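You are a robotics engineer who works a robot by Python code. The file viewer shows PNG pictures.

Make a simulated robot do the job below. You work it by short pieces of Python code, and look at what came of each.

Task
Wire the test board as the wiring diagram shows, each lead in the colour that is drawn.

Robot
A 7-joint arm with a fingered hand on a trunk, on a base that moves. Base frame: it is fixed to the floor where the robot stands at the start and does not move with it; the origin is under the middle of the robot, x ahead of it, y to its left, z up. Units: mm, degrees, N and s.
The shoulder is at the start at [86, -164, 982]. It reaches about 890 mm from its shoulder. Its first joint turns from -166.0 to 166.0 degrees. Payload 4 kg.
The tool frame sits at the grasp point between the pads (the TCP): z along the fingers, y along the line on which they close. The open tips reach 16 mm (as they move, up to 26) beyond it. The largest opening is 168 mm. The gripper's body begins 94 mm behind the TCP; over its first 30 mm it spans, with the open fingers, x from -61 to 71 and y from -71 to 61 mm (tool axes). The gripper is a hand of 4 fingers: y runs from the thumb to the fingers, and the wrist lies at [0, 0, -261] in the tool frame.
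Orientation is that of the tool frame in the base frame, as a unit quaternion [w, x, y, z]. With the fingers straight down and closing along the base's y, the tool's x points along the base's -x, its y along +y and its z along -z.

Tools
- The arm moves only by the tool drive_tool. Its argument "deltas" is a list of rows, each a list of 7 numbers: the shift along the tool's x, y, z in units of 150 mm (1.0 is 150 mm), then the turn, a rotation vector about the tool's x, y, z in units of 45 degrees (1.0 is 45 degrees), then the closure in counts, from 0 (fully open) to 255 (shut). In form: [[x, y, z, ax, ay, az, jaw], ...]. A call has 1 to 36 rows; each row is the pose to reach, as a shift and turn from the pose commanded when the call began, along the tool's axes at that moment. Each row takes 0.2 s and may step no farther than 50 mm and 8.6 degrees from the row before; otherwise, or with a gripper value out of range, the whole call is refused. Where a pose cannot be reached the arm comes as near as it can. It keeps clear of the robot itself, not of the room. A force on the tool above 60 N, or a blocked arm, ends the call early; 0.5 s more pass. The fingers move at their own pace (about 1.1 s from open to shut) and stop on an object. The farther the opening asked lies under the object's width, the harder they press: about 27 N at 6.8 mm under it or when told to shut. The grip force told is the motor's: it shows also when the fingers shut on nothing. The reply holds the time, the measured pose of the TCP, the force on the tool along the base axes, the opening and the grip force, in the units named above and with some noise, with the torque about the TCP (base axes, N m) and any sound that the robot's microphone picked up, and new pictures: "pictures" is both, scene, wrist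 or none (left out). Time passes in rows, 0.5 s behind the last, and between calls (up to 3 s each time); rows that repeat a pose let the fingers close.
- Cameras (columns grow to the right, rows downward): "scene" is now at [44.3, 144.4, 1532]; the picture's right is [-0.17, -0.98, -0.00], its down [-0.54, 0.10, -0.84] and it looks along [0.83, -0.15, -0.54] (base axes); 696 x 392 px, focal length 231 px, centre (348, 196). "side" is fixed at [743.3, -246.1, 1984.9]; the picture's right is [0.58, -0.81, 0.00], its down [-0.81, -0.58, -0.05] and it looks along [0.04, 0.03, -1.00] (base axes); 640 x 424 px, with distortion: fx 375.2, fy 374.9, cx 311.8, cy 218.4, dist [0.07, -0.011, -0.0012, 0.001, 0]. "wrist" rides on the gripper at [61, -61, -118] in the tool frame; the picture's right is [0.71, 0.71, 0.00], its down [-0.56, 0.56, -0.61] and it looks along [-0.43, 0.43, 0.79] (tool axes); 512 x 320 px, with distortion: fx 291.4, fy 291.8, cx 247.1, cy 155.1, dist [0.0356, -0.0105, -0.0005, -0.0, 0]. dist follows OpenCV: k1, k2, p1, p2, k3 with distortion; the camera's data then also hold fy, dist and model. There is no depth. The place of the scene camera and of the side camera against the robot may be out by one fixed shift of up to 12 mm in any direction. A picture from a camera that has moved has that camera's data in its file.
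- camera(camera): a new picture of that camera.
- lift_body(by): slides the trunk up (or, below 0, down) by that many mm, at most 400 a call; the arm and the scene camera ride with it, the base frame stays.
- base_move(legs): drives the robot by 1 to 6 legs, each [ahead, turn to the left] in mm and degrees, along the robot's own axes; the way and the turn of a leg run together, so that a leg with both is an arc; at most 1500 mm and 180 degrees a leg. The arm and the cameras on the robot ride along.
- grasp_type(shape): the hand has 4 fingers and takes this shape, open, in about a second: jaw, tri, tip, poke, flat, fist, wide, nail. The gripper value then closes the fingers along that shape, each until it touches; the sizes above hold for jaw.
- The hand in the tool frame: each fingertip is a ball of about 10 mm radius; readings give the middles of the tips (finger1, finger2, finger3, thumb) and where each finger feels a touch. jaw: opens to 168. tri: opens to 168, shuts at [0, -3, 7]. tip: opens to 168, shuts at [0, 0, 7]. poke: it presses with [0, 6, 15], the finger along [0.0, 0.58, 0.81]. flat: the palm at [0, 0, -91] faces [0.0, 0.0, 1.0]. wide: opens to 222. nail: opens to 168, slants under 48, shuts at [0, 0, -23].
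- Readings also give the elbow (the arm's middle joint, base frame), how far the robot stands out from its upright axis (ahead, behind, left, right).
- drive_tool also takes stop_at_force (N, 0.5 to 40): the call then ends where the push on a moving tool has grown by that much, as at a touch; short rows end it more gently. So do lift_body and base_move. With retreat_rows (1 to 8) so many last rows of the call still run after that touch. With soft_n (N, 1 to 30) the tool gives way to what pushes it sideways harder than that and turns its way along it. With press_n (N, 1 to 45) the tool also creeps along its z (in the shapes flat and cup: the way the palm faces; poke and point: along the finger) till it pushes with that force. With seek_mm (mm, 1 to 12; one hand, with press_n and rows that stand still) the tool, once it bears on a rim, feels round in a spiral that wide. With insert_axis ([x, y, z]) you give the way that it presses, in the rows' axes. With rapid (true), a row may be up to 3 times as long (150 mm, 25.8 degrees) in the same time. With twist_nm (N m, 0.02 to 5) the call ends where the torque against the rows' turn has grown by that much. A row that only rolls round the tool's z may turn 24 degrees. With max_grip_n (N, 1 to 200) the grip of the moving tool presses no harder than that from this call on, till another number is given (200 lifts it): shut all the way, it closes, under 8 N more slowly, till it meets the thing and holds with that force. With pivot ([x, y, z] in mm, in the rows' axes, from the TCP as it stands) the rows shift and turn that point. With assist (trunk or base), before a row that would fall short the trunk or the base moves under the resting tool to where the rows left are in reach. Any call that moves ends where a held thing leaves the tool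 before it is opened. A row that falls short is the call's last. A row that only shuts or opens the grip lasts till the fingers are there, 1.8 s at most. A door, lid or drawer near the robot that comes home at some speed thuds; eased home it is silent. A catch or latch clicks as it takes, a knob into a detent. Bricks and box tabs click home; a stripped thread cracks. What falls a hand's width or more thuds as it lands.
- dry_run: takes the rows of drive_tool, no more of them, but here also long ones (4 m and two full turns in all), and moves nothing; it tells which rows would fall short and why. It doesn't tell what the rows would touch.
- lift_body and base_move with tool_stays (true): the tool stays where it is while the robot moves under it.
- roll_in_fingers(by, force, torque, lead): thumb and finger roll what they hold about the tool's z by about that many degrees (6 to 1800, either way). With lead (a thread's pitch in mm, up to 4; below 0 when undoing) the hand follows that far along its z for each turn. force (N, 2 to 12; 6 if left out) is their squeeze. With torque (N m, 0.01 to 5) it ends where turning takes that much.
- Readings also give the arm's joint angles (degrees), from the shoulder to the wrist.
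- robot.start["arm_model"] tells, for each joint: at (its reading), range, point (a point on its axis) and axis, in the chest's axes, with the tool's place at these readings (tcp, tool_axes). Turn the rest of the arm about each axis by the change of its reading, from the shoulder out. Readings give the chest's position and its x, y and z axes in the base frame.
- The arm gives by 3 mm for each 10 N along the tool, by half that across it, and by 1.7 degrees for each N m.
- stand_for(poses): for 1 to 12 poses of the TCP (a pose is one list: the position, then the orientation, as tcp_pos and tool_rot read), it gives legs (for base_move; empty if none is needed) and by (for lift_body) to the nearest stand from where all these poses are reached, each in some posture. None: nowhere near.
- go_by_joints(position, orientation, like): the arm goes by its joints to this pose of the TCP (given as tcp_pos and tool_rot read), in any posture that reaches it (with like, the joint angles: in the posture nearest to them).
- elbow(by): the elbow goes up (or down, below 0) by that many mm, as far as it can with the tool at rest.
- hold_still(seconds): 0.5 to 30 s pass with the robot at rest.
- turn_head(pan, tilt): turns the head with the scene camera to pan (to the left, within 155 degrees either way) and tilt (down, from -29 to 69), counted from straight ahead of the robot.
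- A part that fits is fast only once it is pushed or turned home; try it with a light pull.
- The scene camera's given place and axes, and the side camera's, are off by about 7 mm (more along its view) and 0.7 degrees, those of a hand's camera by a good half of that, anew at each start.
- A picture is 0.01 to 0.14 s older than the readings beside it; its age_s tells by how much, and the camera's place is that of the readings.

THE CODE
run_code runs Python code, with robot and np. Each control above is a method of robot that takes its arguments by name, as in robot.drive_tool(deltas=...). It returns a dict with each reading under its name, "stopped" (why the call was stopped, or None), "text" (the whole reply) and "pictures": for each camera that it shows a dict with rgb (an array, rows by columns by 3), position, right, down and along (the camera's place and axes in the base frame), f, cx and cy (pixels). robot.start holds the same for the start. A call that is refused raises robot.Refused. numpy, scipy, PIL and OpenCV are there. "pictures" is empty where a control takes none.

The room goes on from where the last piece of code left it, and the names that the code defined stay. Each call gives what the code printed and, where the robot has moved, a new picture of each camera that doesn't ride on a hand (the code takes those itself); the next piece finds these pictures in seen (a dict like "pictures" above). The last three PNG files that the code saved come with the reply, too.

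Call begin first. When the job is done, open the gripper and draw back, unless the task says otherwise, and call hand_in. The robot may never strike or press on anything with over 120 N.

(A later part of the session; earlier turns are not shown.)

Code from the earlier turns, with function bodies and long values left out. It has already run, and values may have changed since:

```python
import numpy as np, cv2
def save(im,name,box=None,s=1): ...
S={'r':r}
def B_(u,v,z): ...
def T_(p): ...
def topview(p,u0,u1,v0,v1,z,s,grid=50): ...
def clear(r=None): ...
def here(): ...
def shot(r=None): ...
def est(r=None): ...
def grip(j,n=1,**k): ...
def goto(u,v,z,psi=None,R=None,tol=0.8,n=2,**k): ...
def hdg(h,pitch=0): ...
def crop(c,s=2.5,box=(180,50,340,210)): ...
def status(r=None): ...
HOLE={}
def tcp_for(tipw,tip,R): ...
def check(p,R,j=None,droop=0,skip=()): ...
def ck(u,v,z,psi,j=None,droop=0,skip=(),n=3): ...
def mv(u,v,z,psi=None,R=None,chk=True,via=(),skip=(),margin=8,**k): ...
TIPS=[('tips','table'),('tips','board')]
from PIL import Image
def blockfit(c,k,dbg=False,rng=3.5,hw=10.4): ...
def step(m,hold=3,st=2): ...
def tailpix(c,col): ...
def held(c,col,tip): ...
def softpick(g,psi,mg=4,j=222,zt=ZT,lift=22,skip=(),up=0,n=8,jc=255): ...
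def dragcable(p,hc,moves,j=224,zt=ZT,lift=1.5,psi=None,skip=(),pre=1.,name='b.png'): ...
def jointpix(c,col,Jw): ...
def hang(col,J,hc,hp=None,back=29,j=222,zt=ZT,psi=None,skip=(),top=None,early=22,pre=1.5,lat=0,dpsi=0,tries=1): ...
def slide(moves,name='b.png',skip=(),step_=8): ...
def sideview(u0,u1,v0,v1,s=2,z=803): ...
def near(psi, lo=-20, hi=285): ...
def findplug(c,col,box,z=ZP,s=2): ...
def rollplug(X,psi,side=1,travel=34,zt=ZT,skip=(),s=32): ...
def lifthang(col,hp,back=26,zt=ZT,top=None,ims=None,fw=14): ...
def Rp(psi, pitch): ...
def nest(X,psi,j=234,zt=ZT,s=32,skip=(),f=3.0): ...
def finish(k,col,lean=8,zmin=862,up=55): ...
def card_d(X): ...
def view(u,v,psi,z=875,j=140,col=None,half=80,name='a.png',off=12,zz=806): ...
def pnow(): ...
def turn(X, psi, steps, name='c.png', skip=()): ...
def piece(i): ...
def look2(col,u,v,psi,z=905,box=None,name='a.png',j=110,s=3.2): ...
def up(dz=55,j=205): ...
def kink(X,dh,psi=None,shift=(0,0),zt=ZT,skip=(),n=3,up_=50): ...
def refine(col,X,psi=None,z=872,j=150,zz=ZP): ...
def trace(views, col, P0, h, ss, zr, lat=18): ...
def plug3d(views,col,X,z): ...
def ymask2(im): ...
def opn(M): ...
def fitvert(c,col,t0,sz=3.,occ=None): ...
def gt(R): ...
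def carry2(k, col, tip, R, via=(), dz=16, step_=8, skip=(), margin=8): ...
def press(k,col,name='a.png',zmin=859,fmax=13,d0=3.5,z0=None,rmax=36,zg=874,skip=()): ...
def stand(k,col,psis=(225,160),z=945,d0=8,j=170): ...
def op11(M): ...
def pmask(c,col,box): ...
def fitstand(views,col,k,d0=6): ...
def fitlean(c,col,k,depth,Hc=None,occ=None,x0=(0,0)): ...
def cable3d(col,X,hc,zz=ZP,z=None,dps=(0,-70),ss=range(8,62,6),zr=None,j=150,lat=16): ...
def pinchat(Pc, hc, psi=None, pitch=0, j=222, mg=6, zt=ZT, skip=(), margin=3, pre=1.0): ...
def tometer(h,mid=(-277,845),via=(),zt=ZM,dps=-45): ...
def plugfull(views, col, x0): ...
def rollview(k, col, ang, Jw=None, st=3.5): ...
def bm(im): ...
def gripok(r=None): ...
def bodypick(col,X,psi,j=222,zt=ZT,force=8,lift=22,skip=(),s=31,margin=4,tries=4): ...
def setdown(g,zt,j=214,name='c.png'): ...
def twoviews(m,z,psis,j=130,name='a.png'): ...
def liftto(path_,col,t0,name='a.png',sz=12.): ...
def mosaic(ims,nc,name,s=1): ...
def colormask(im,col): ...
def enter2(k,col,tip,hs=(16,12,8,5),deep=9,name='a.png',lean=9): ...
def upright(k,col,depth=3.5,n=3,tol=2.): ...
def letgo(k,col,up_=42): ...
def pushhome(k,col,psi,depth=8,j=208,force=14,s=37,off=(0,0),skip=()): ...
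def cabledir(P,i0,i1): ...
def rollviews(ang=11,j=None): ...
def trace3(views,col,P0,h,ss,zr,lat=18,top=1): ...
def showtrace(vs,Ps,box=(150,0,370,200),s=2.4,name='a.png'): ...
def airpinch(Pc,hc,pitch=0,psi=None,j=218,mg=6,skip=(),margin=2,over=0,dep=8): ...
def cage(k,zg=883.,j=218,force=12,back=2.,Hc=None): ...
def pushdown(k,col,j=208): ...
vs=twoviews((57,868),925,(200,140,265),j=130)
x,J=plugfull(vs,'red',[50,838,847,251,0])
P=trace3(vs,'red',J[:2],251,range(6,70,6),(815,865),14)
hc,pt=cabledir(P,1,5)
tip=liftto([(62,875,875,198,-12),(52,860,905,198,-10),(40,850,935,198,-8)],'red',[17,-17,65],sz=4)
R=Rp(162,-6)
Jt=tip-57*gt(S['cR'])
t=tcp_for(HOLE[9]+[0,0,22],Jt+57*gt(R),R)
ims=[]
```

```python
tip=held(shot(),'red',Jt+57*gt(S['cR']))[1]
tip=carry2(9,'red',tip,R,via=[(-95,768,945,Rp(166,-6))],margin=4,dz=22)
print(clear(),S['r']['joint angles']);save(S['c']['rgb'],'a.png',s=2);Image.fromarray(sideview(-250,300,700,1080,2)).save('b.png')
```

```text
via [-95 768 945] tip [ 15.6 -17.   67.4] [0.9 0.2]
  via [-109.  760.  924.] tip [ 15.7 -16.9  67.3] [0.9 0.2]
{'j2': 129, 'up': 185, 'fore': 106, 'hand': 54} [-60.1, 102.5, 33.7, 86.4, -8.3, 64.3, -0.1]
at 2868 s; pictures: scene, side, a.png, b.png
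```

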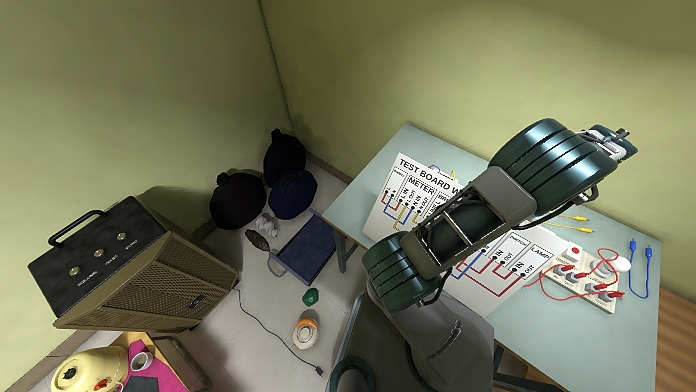

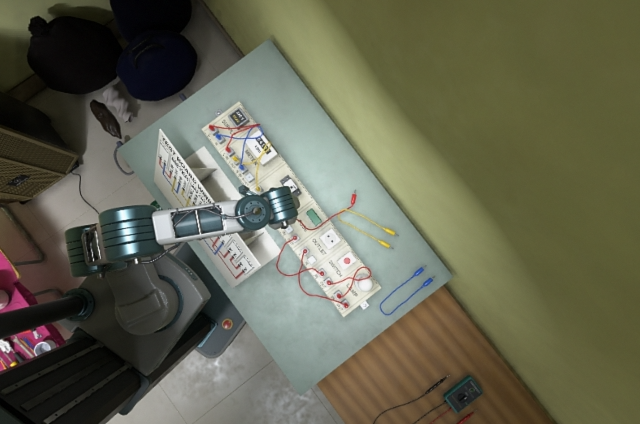

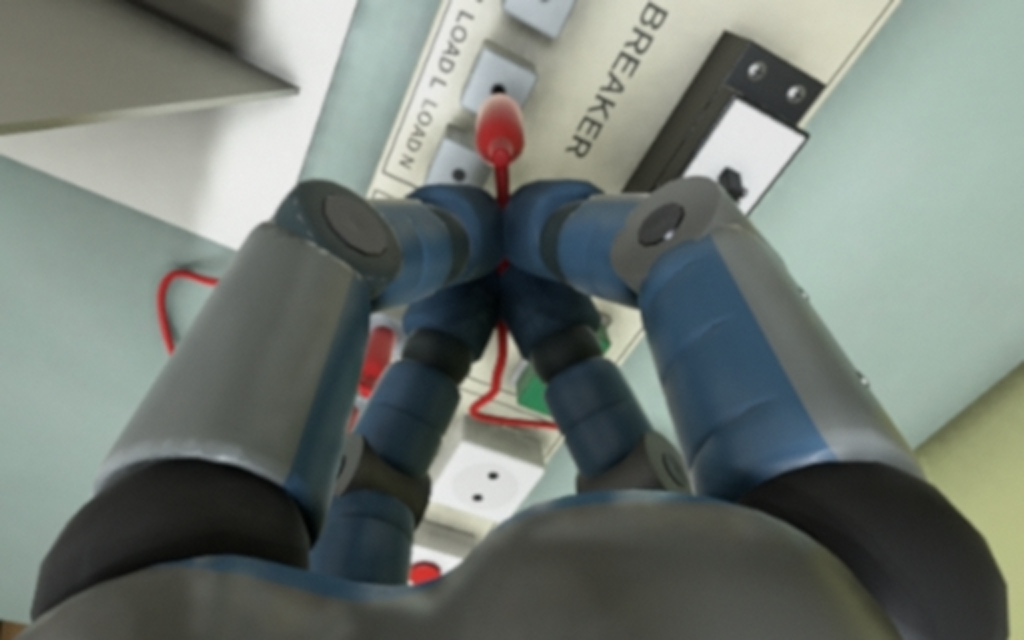

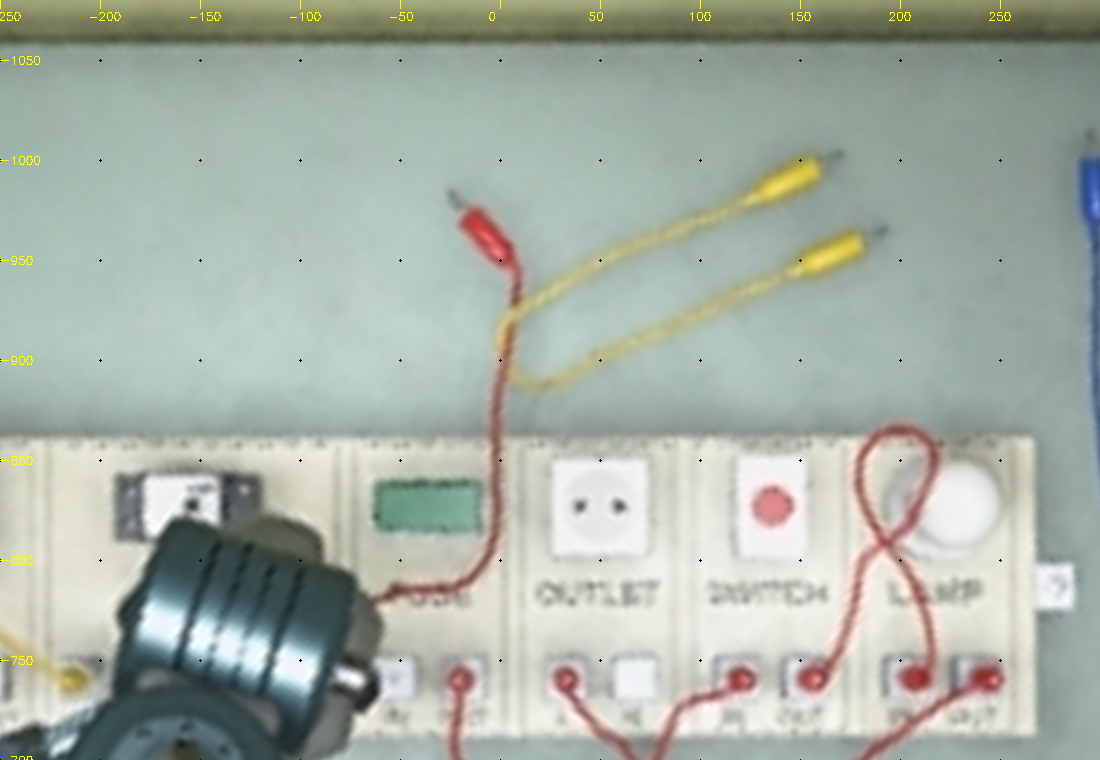

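```python
p=here().copy();fw=T_(hdg(pnow()+45))
mv(*(p+fw*22+[0,0,-2]),step=6,hold=2,margin=4);r=mv(*p,step=6,hold=5,margin=4,pictures='wrist')
ok,tip,q=held(shot(r),'red',tip);print(ok,tip,q);tip[2]=66.5
tip=enter2(9,'red',tip,hs=(16,12,8,5),deep=7,lean=7)
```

```text
True [ 15.7 -17.   67.3] (0.8832142353057861, 0.19111618399620056)
  h 21.8 err [-4.5 -2.5] tip [ 15.9 -17.2]
  h 17.5 err [-0.8 -0.1] tip [ 15.9 -17.1]
  h 11.7 err [ 0.1 -0.7] tip [ 15.9 -17.1]
  h 8.1 err [-0.1 -1.1] tip [ 16.  -17.1]
  h 7.7 err [0.3 0.4] tip [ 16.  -17.1]
  h 5.1 err [-0.5  0.7] tip [ 16.  -17.2]
  h 5.7 err [ 0.7 -0.3] tip [ 16.1 -17.2]
  h -8.1 err [-0.3 -0.9] tip [ 15.5 -16.7]
at [-99.5 763.6 893.9] F [-0.1  0.2 -0. ]
at 2882 s; pictures: scene, side, a.png
```

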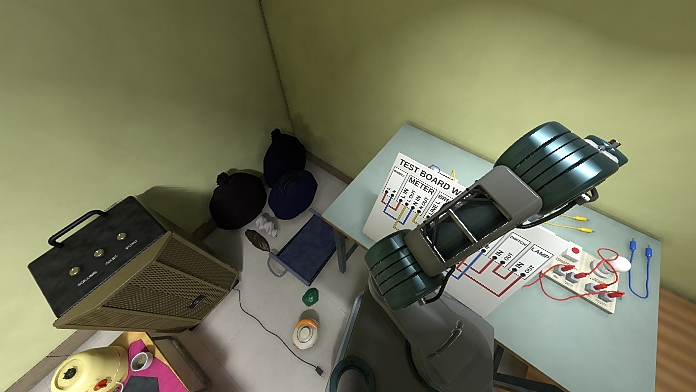

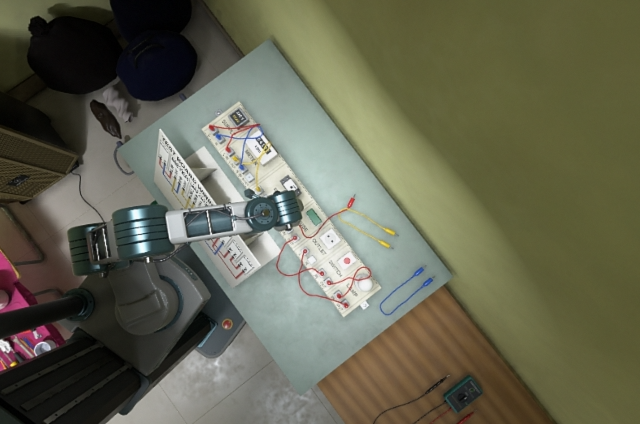

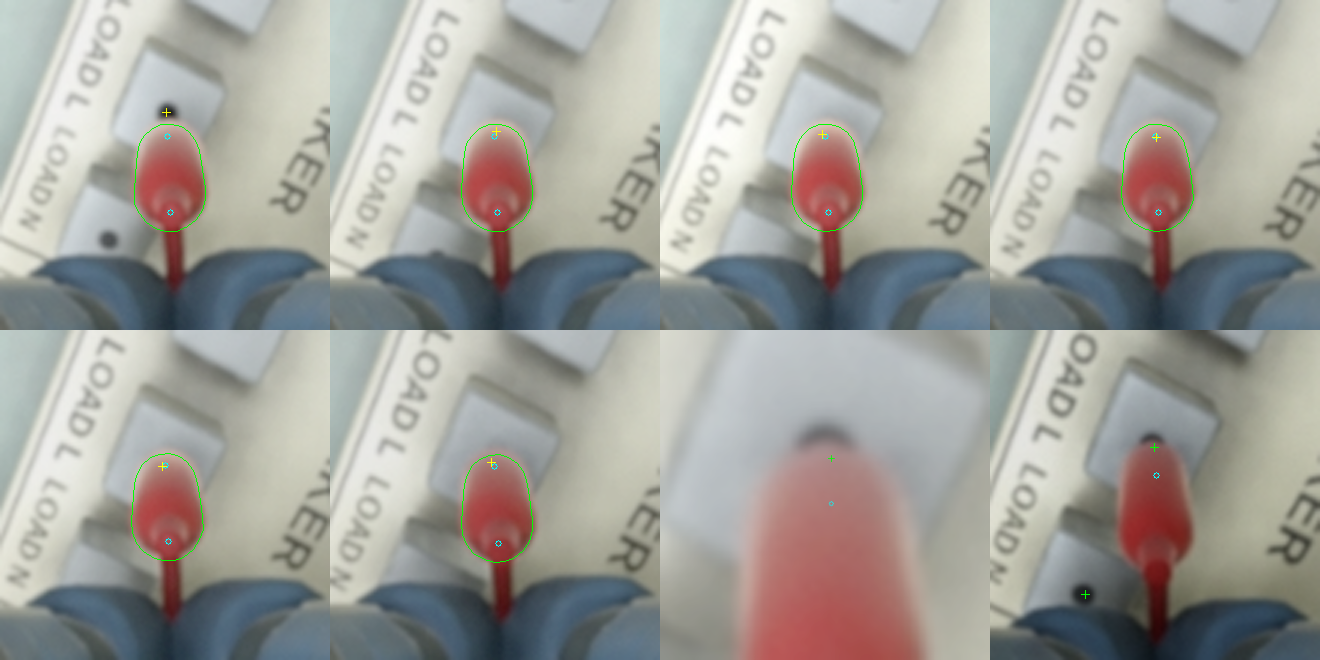

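```python
c=step(fw*7+[0,0,1.5],3);ov=upright(9,'red');Hc=blockfit(shot(),9)[0];print(est(),HOLE[9],Hc)
c=cage(9,Hc=(Hc+HOLE[9][:2])/2);mosaic([cv2.resize(ov,(480,480)),crop(c,2,(130,0,370,240))],2,'a.png')
```

```text
lean [[1.9, 1.6], [-0.8, 1.4]]
[-108.2  760.5  895.2] [-135.2  745.6  838. ] [-135.3  744.6]
at [-134.1  745.4  881.8] gap 6.3 grip 8.8 F [ 0.1 -0.1  0.1] tips [[13, 0, 6], [0, 14, 7], [-13, 0, 7], [0, -11, 7]] touch [[6.1, 0.2, 6.1], [0.4, 7.8, 7.4], [-5.4, 0.2, 7.8], [0.4, -5.0, 6.6]] 
[]
at 2888 s; pictures: scene, side, a.png
```

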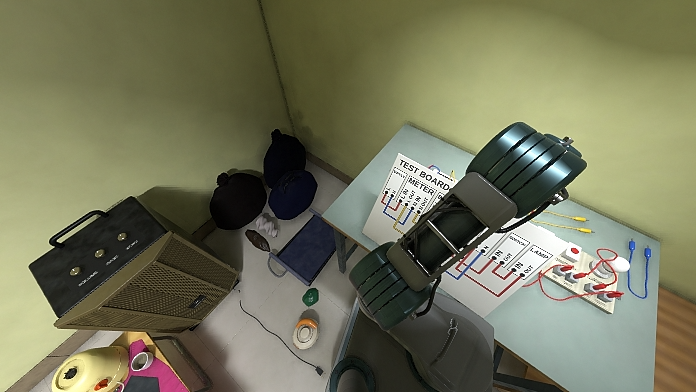

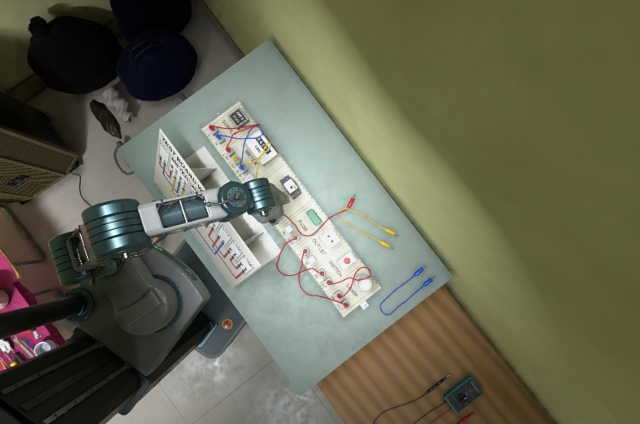

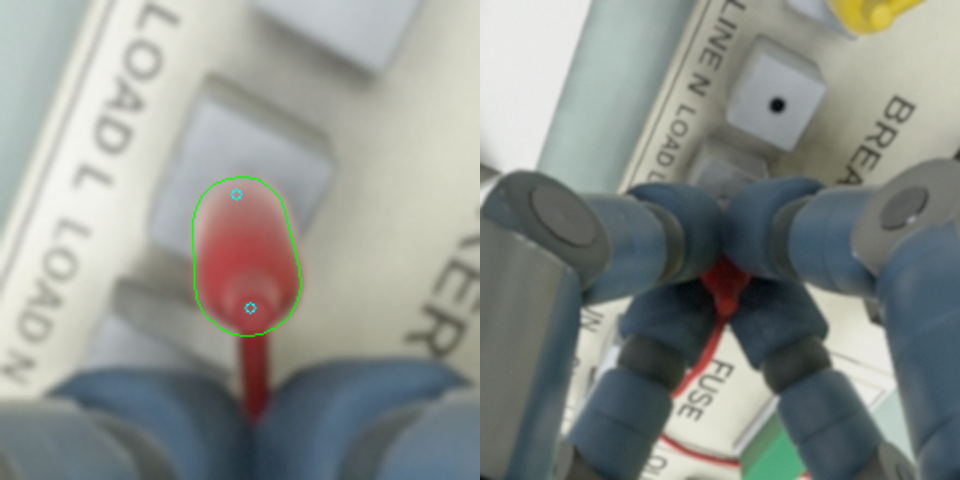

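```python
def centre(k,Hc):
    grip(255,2,max_grip_n=14);t=np.array([x for x in S['r']['touch']]);o=T_(S['cR']@np.r_[(t[0,0]+t[2,0])/2,(t[1,1]+t[3,1])/2,0])
    r=goto(Hc[0]-o[0],Hc[1]-o[1],est()[2],chk=False,hold=1,tol=.5,pictures='wrist');print('centred',est(),o,T_(r['force']))
centre(9,(Hc+HOLE[9][:2])/2)
ok=pushdown(9,'red',j=210);print(ok,clear())
if ok:
    r=mv(-132,754,950,160,j=170,step=15,margin=4)
    x=stand(9,'red',(160,100),z=950,d0=14);print(x,clear(),S['r']['joint angles'])
```

```text
centred [-136.4  743.8  881.8] [0.8 1.  0. ] [2.1 1.5 0.6]
z881 F1,1,0.9 | z880 F1,1,2.7 | z878 F1,1,3.3 | z876 F2,1,3.8 | z876 F2,1,5.3 | z873 F2,1,8.9 | z872 F2,2,11.3 | wiggle z872 F10 | z870 F3,0,8.6 | z868 F2,0,8.6 SNAP | z868 F3,1,11.6 | z868 F2,0,16.0
up at [-137.3  743.1  926.5] None
True {'j2': 154, 'up': 214, 'fore': 98, 'hand': 32}
socket 9 lean at top u,v; depth; shift [ 0.5 -0.4 17.2 -0.1  0.3] 2.7
[ 0.5 -0.4 17.2 -0.1  0.3] {'j2': 143, 'up': 214, 'fore': 117, 'hand': 31} [-66.1, 103.0, 25.7, 93.3, 0.0, 61.0, 60.4]
at 2912 s; pictures: scene, side, c.png, b.png
```

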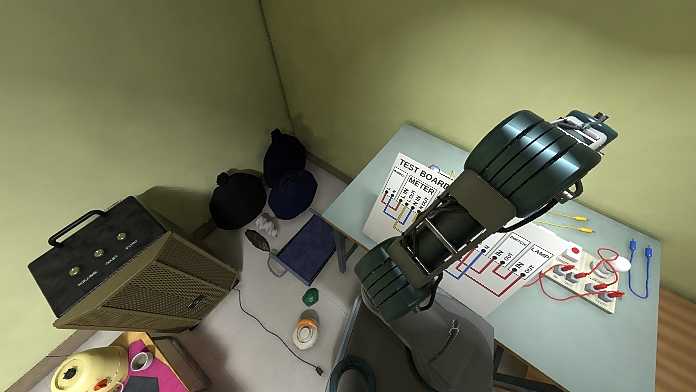

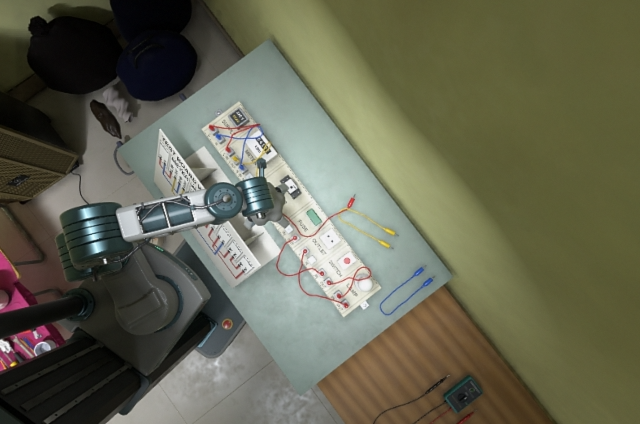

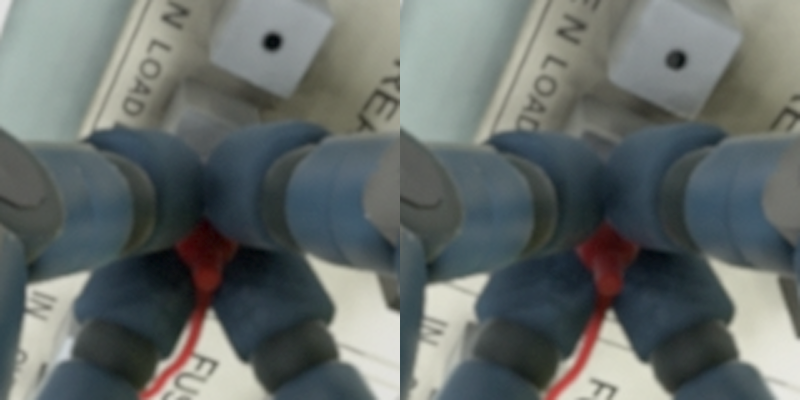

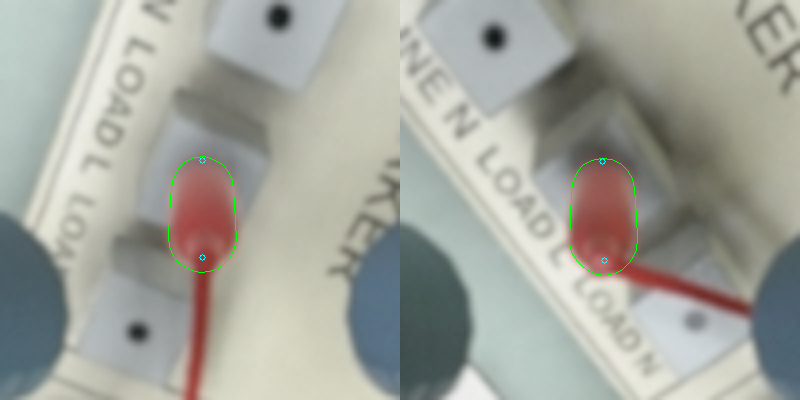

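```python
r=mv(-100,800,985,130,j=130,step=25);r=mv(-20,900,960,130,step=25);print(clear(),r['joint angles'])
vs=twoviews((0,920),925,(130,60,200),j=120)
Image.fromarray(topview(vs[2],-110,220,800,1040,803,3.5,25)).save('b.png')
print(clear(),S['r']['joint angles'])
```

```text
{'j2': 60, 'up': 95, 'fore': 131, 'hand': 189} [-29.6, 70.6, 45.5, 57.6, 0.9, 77.1, 25.2]
{'j2': 47, 'up': 81, 'fore': 122, 'hand': 203} [-22.4, 63.8, 47.1, 61.1, 0.2, 71.8, -44.5]
at 2922 s; pictures: scene, side, a.png, b.png
```

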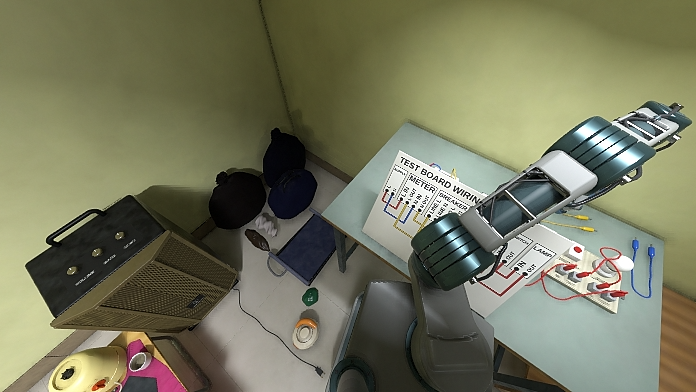

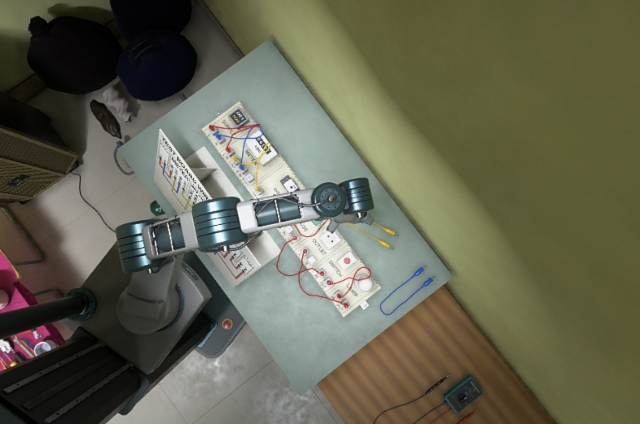

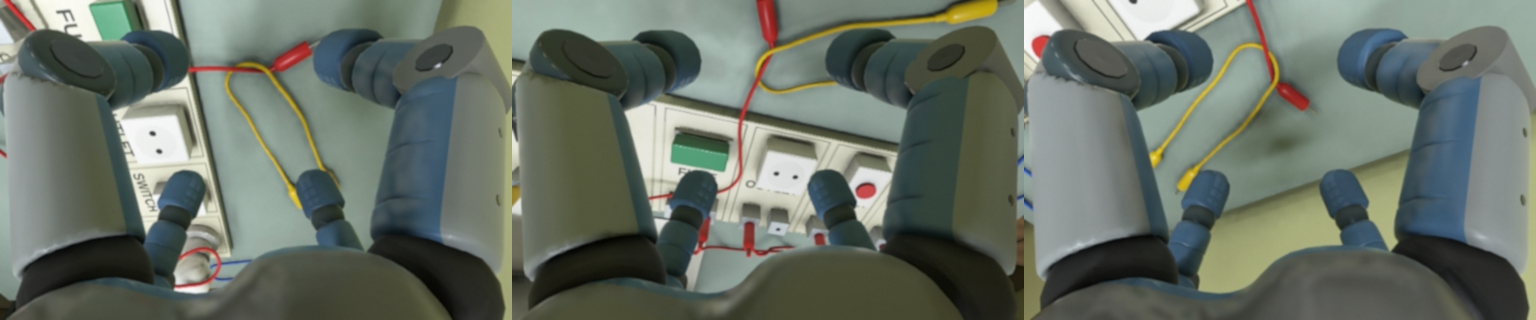

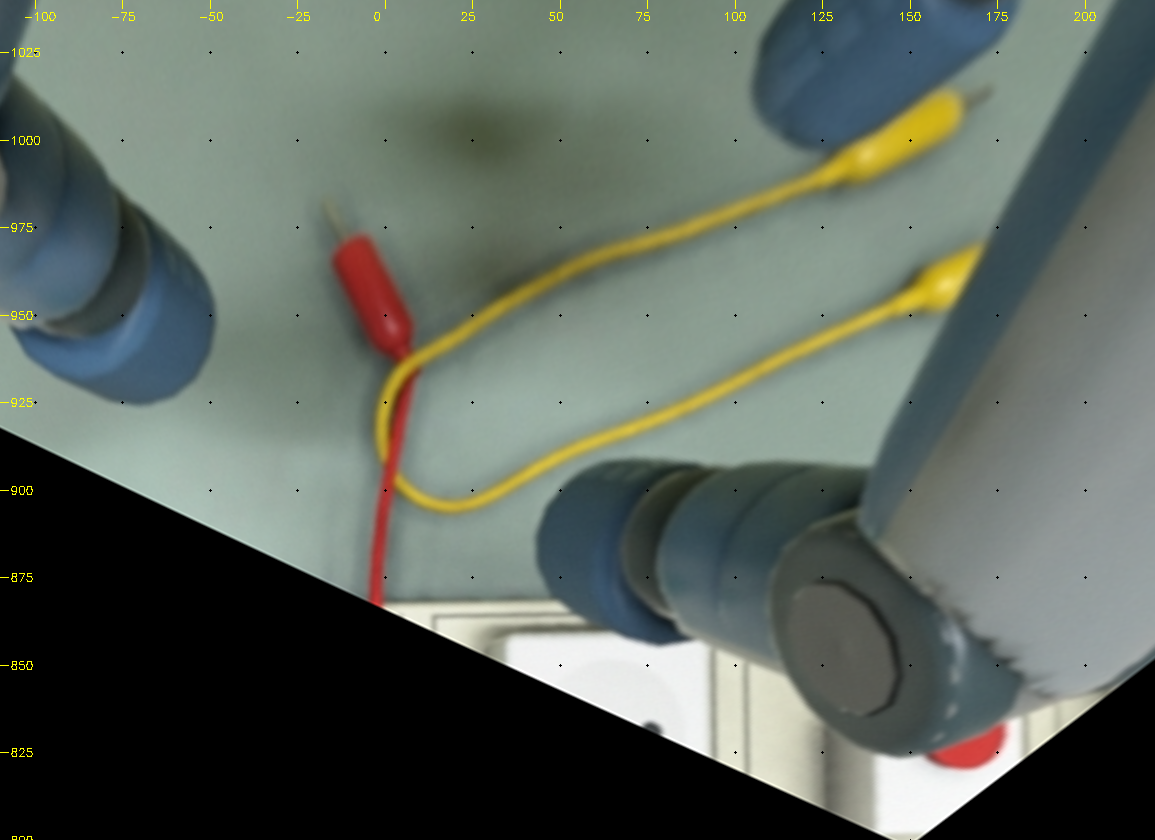

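```python
x,J=plugfull(vs,'red',[-4,957,806,115,0])
P=trace3(vs,'red',[7,934],82,range(10,125,6),(800,845),14);print(np.round(P,2))
Py=trace3(vs,'yellow',[40,903],10,range(0,40,6),(798,825),14);print(np.round(Py,2))
showtrace(vs,[P,Py],(140,0,380,220),2.2)
```

```text
plug [ -4.4 955.2 807.2 116.1   2.4] joint [  7.5 931.  808.3] tip [-17.6 982.1 806. ] 10.1
[[  3.6 924.4 811.    0.8]
 [  2.3 918.5 811.6   0.8]
 [  0.9 912.6 812.9   0.9]
 [  0.1 906.7 813.7   0.9]
 [ -0.3 900.7 811.8   0.8]
 [ -2.1 894.9 815.1   0.7]
 [ -3.3 889.  816.8   0.7]
 [ -3.8 883.  816.9   0.8]
 [ -4.9 877.1 820.1   0.8]
 [ -4.8 871.  818.7   0.9]
 [ -3.7 864.8 818.7   0. ]
 [ -0.5 858.3 844.2   0. ]
 [  0.    0.    0.    0. ]
 [  0.    0.    0.    0. ]
 [  0.    0.    0.    0. ]
 [  0.    0.    0.    0. ]
 [  0.    0.    0.    0. ]
 [  0.    0.    0.    0. ]
 [  0.    0.    0.    0. ]
 [  0.    0.    0.    0. ]]
[[ 39.8 904.3 801.    0.7]
 [ 34.2 901.1 800.9   0.7]
 [ 28.7 898.2 800.8   0.7]
 [ 22.9 896.2 801.    0.7]
 [ 16.9 896.  801.4   0.7]
 [ 10.5 897.6 802.5   0.8]
 [  3.7 901.8 804.3   0.9]]
at 2922 s; pictures: a.png
```

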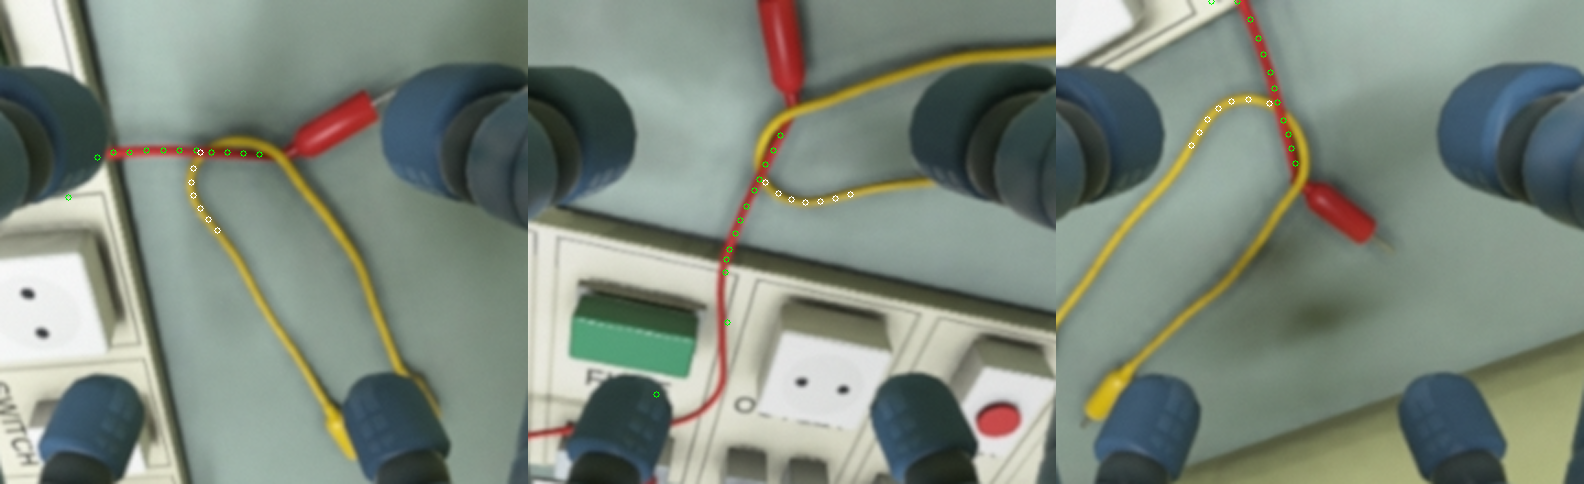

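```python
r=mv(0,895,925,110,j=150,step=25);r=mv(-2,893,880,R=Rp(35.5,8),j=200,step=20,hold=2,pictures='wrist');c=shot(r);print(clear(),r['joint angles'])
P=trace3([c,vs[0],vs[2]],'red',[7,934],82,range(22,64,5),(805,830),14);print(np.round(P,2))
showtrace([c],[P,Py],(130,0,390,220),3)
```

```text
{'j2': 52, 'up': 51, 'fore': 79, 'hand': 205} [-26.1, 66.9, 58.7, 49.7, 9.7, 79.2, 111.7]
[[  1.8 912.5 810.5   0.9]
 [  1.1 907.6 810.9   0.9]
 [  0.1 902.6 812.8   0.9]
 [ -0.8 897.7 813.8   0.8]
 [ -1.8 892.8 814.    0.8]
 [ -2.5 887.9 814.5   0.8]
 [ -3.2 882.9 815.5   0.8]
 [ -4.1 878.  817.5   0.8]
 [ -4.4 873.  818.2   0.9]]
at 2928 s; pictures: scene, side, a.png
```

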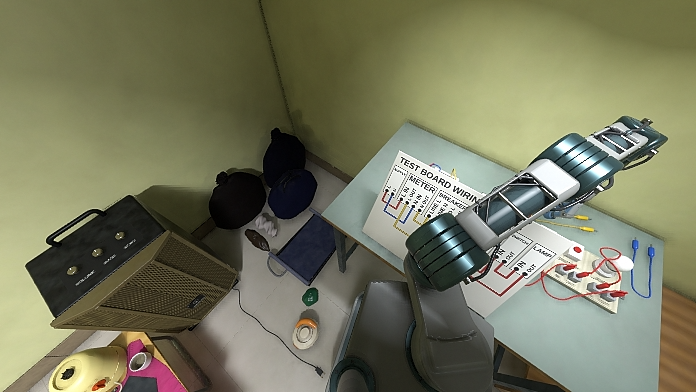

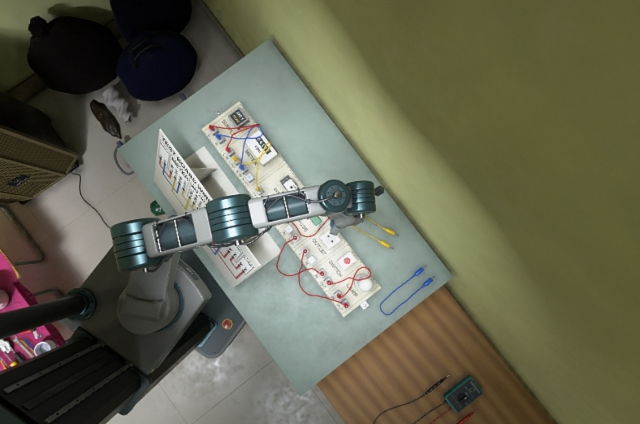

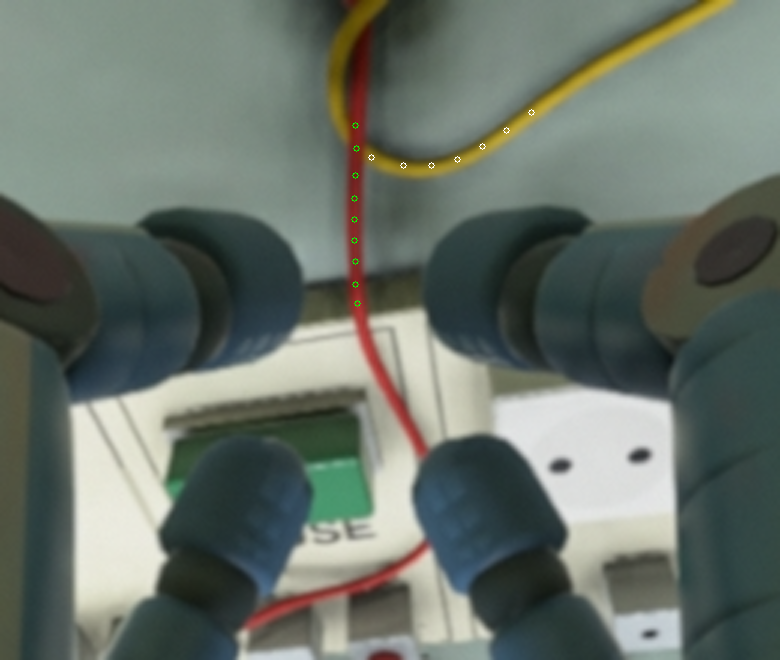

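```python
ps=airpinch([-1.8,893,814.4],80.5,8,psi=35.5,j=223,margin=2);status()
ims=list(S['ims'])
for w in [(1,893,848,35.5,6),(5,896,875,35.5,2),(9,896,905,38,-3)]:
    r=mv(*w[:3],R=Rp(*w[3:]),step=4,ang=2.5,hold=3,pictures='wrist',margin=2,skip=TIPS);c=shot(r);ims.append(crop(c,2,(150,0,350,220)))
mosaic(ims,3,'a.png',.9);save(c['rgb'],'b.png',s=2)
```

```text
[ -1.6 894.1 822.3] [(3.2, 'f2', 'outlet'), (4.6, 'f2', 'board')]
down at [ -2.1 893.8 822.7] False None
at [ -2.1 893.8 822.9] gap 0.2 grip 6.7 F [0.1 0.3 0.3] tips [[12, 0, 9], [0, 11, 9], [-11, 0, 8], [0, -10, 9]] touch None
at 2941 s; pictures: scene, side, a.png, b.png
```

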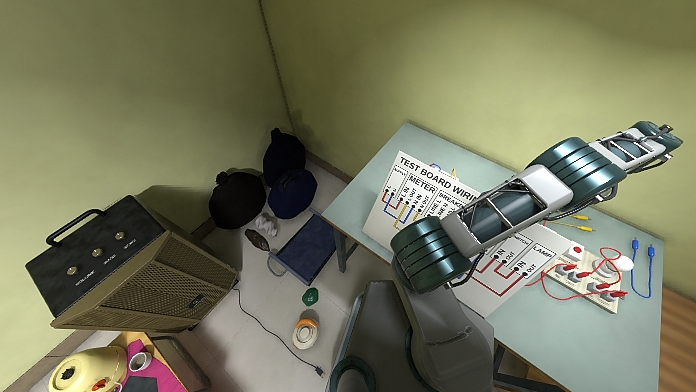

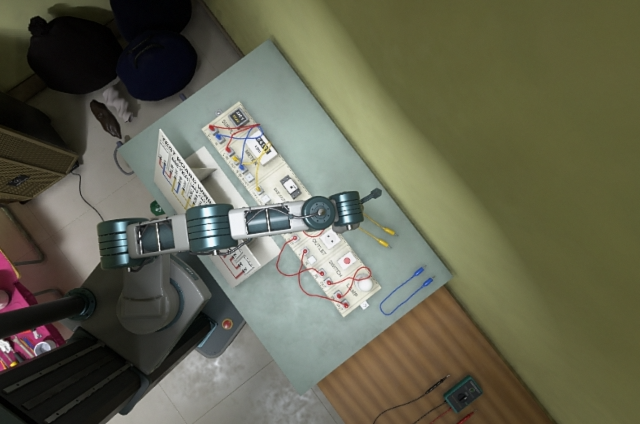

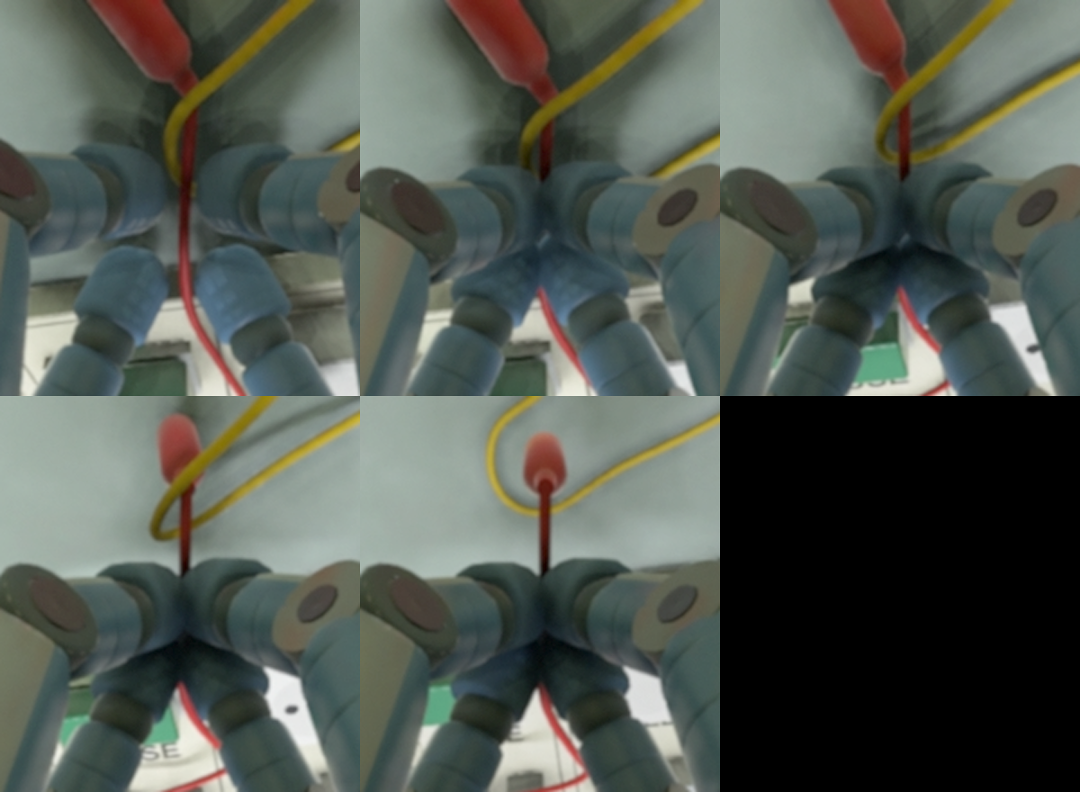

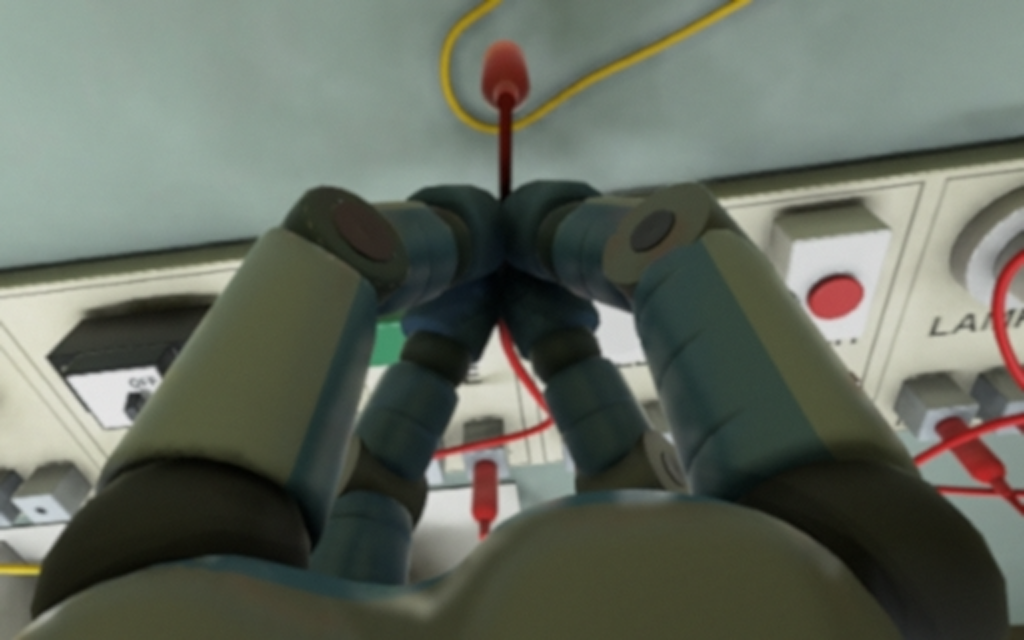

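```python
S['ims']=[]
tip=liftto([(5,885,945,45,-6)],'red',[25,-25,70],sz=4)
h=HOLE[11]
for ps in (195,205,215,225,235,245):
    print(ps,[(z,ck(h[0],h[1],z,ps,j,n=2)) for z,j in ((897,218),(883,218),(866,232),(927,210))])
```

```text
tip [ 25.9 -23.9  73.8] world [  4.9 928.7 875. ]
q [0.9 0.1] at [  4.4 886.2 944.8]
195 [(897, [(2.1, 'f3tip', 'plug12'), (10.9, 'cam', 'card')]), (883, [(-4.6, 'f3', 'plug12'), (17.8, 'cam', 'card')]), (866, [(-8.2, 'f3', 'plug12'), (11.6, 'thumbtip', 'blocks')]), (927, [(-3.9, 'cam', 'card'), (27.3, 'f3tip', 'plug12')])]
205 [(897, [(4.2, 'f3tip', 'plug12'), (5.1, 'cam', 'card')]), (883, [(-0.9, 'f3', 'plug12'), (12.0, 'cam', 'card')]), (866, [(-2.9, 'f3', 'plug12'), (10.5, 'cam', 'card')]), (927, [(-9.7, 'cam', 'card'), (28.3, 'f3tip', 'plug12')])]
215 [(897, [(1.6, 'cam', 'card'), (6.9, 'f3tip', 'plug12')]), (883, [(3.4, 'f3tip', 'plug12'), (8.5, 'cam', 'card')]), (866, [(2.4, 'f3', 'plug12'), (11.2, 'thumbtip', 'blocks')]), (927, [(-13.2, 'cam', 'card'), (29.8, 'f3tip', 'plug12')])]
225 [(897, [(0.4, 'cam', 'card'), (10.0, 'f3tip', 'plug12')]), (883, [(7.0, 'f3tip', 'plug12'), (7.3, 'cam', 'card')]), (866, [(6.8, 'f3', 'plug12'), (11.0, 'thumbtip', 'blocks')]), (927, [(-14.4, 'cam', 'card'), (31.7, 'f3tip', 'plug12')])]
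235 [(897, [(1.6, 'cam', 'card'), (7.3, 'thumbtip', 'plug12')]), (883, [(3.9, 'thumbtip', 'plug12'), (8.5, 'cam', 'card')]), (866, [(3.2, 'thumb', 'plug12'), (11.2, 'thumbtip', 'blocks')]), (927, [(-13.2, 'cam', 'card'), (30.1, 'thumbtip', 'plug12')])]
245 [(897, [(4.5, 'thumbtip', 'plug12'), (5.1, 'cam', 'card')]), (883, [(-0.3, 'thumb', 'plug12'), (12.0, 'cam', 'card')]), (866, [(-2.2, 'thumb', 'plug12'), (11.4, 'f1tip', 'blocks')]), (927, [(-9.7, 'cam', 'card'), (28.5, 'thumbtip', 'plug12')])]
at 2946 s; pictures: scene, side, a.png
```

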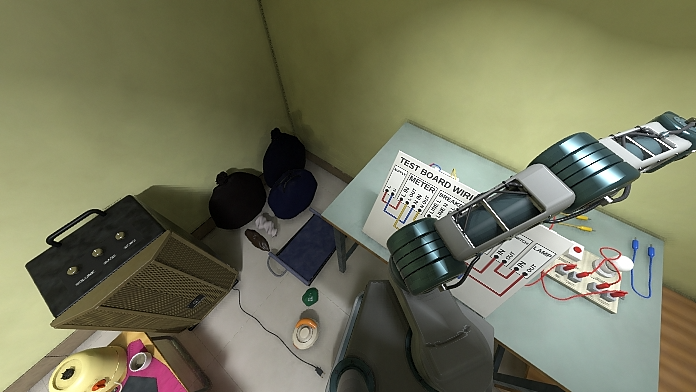

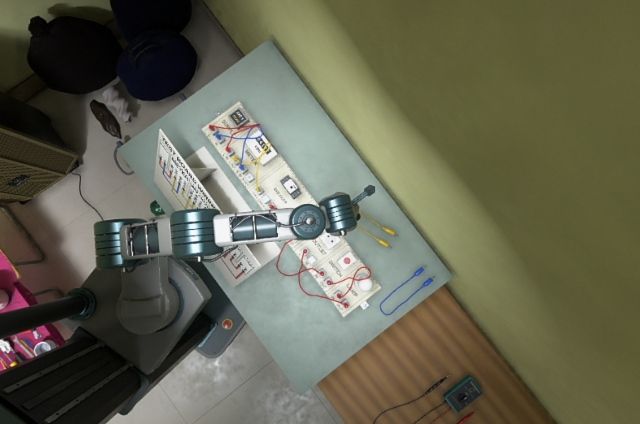

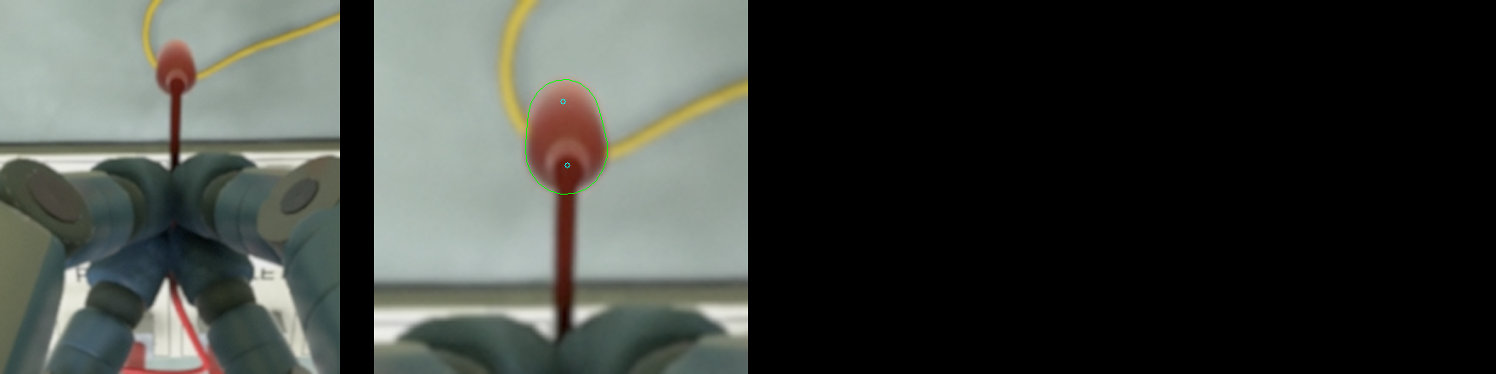

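```python
R=Rp(225,-9);Jt=tip-57*gt(S['cR']);t=tcp_for(HOLE[11]+[0,0,22],Jt+57*gt(R),R);print(t,check(B_(*t),R)[:2])
tip=carry2(11,'red',tip,R,via=[(-5,885,955,Rp(85,-6)),(-22,875,958,Rp(135,-6)),(-40,845,958,Rp(185,-8)),(-50,808,955,Rp(220,-9))],margin=4,dz=22)
print(clear(),S['r']['joint angles']);save(S['c']['rgb'],'a.png',s=2);Image.fromarray(sideview(-250,300,700,1080,2)).save('b.png')
```

```text
[-50.3 788.9 927.5] [(44.5, 'cam', 'card'), (45.4, 'thumbtip', 'plug12')]
  via [ -5 885 955] tip [ 25.8 -23.4  74. ] [0.9 0.1]
  via [-22 875 958] tip [ 25.6 -22.7  73.9] [0.9 0.1]
  via [-40 845 958] tip [ 24.5 -19.8  73.5] [0.9 0.3]
  via [-50 808 955] tip [ 24.6 -19.3  73.4] [0.9 0.2]
  via [-48. 788. 928.] tip [ 24.7 -19.4  73.5] [0.9 0.2]
{'j2': 106, 'up': 67, 'fore': 58, 'hand': 98} [-53.9, 104.6, 61.8, 34.0, -69.7, 95.4, -8.5]
at 2964 s; pictures: scene, side, a.png, b.png
```

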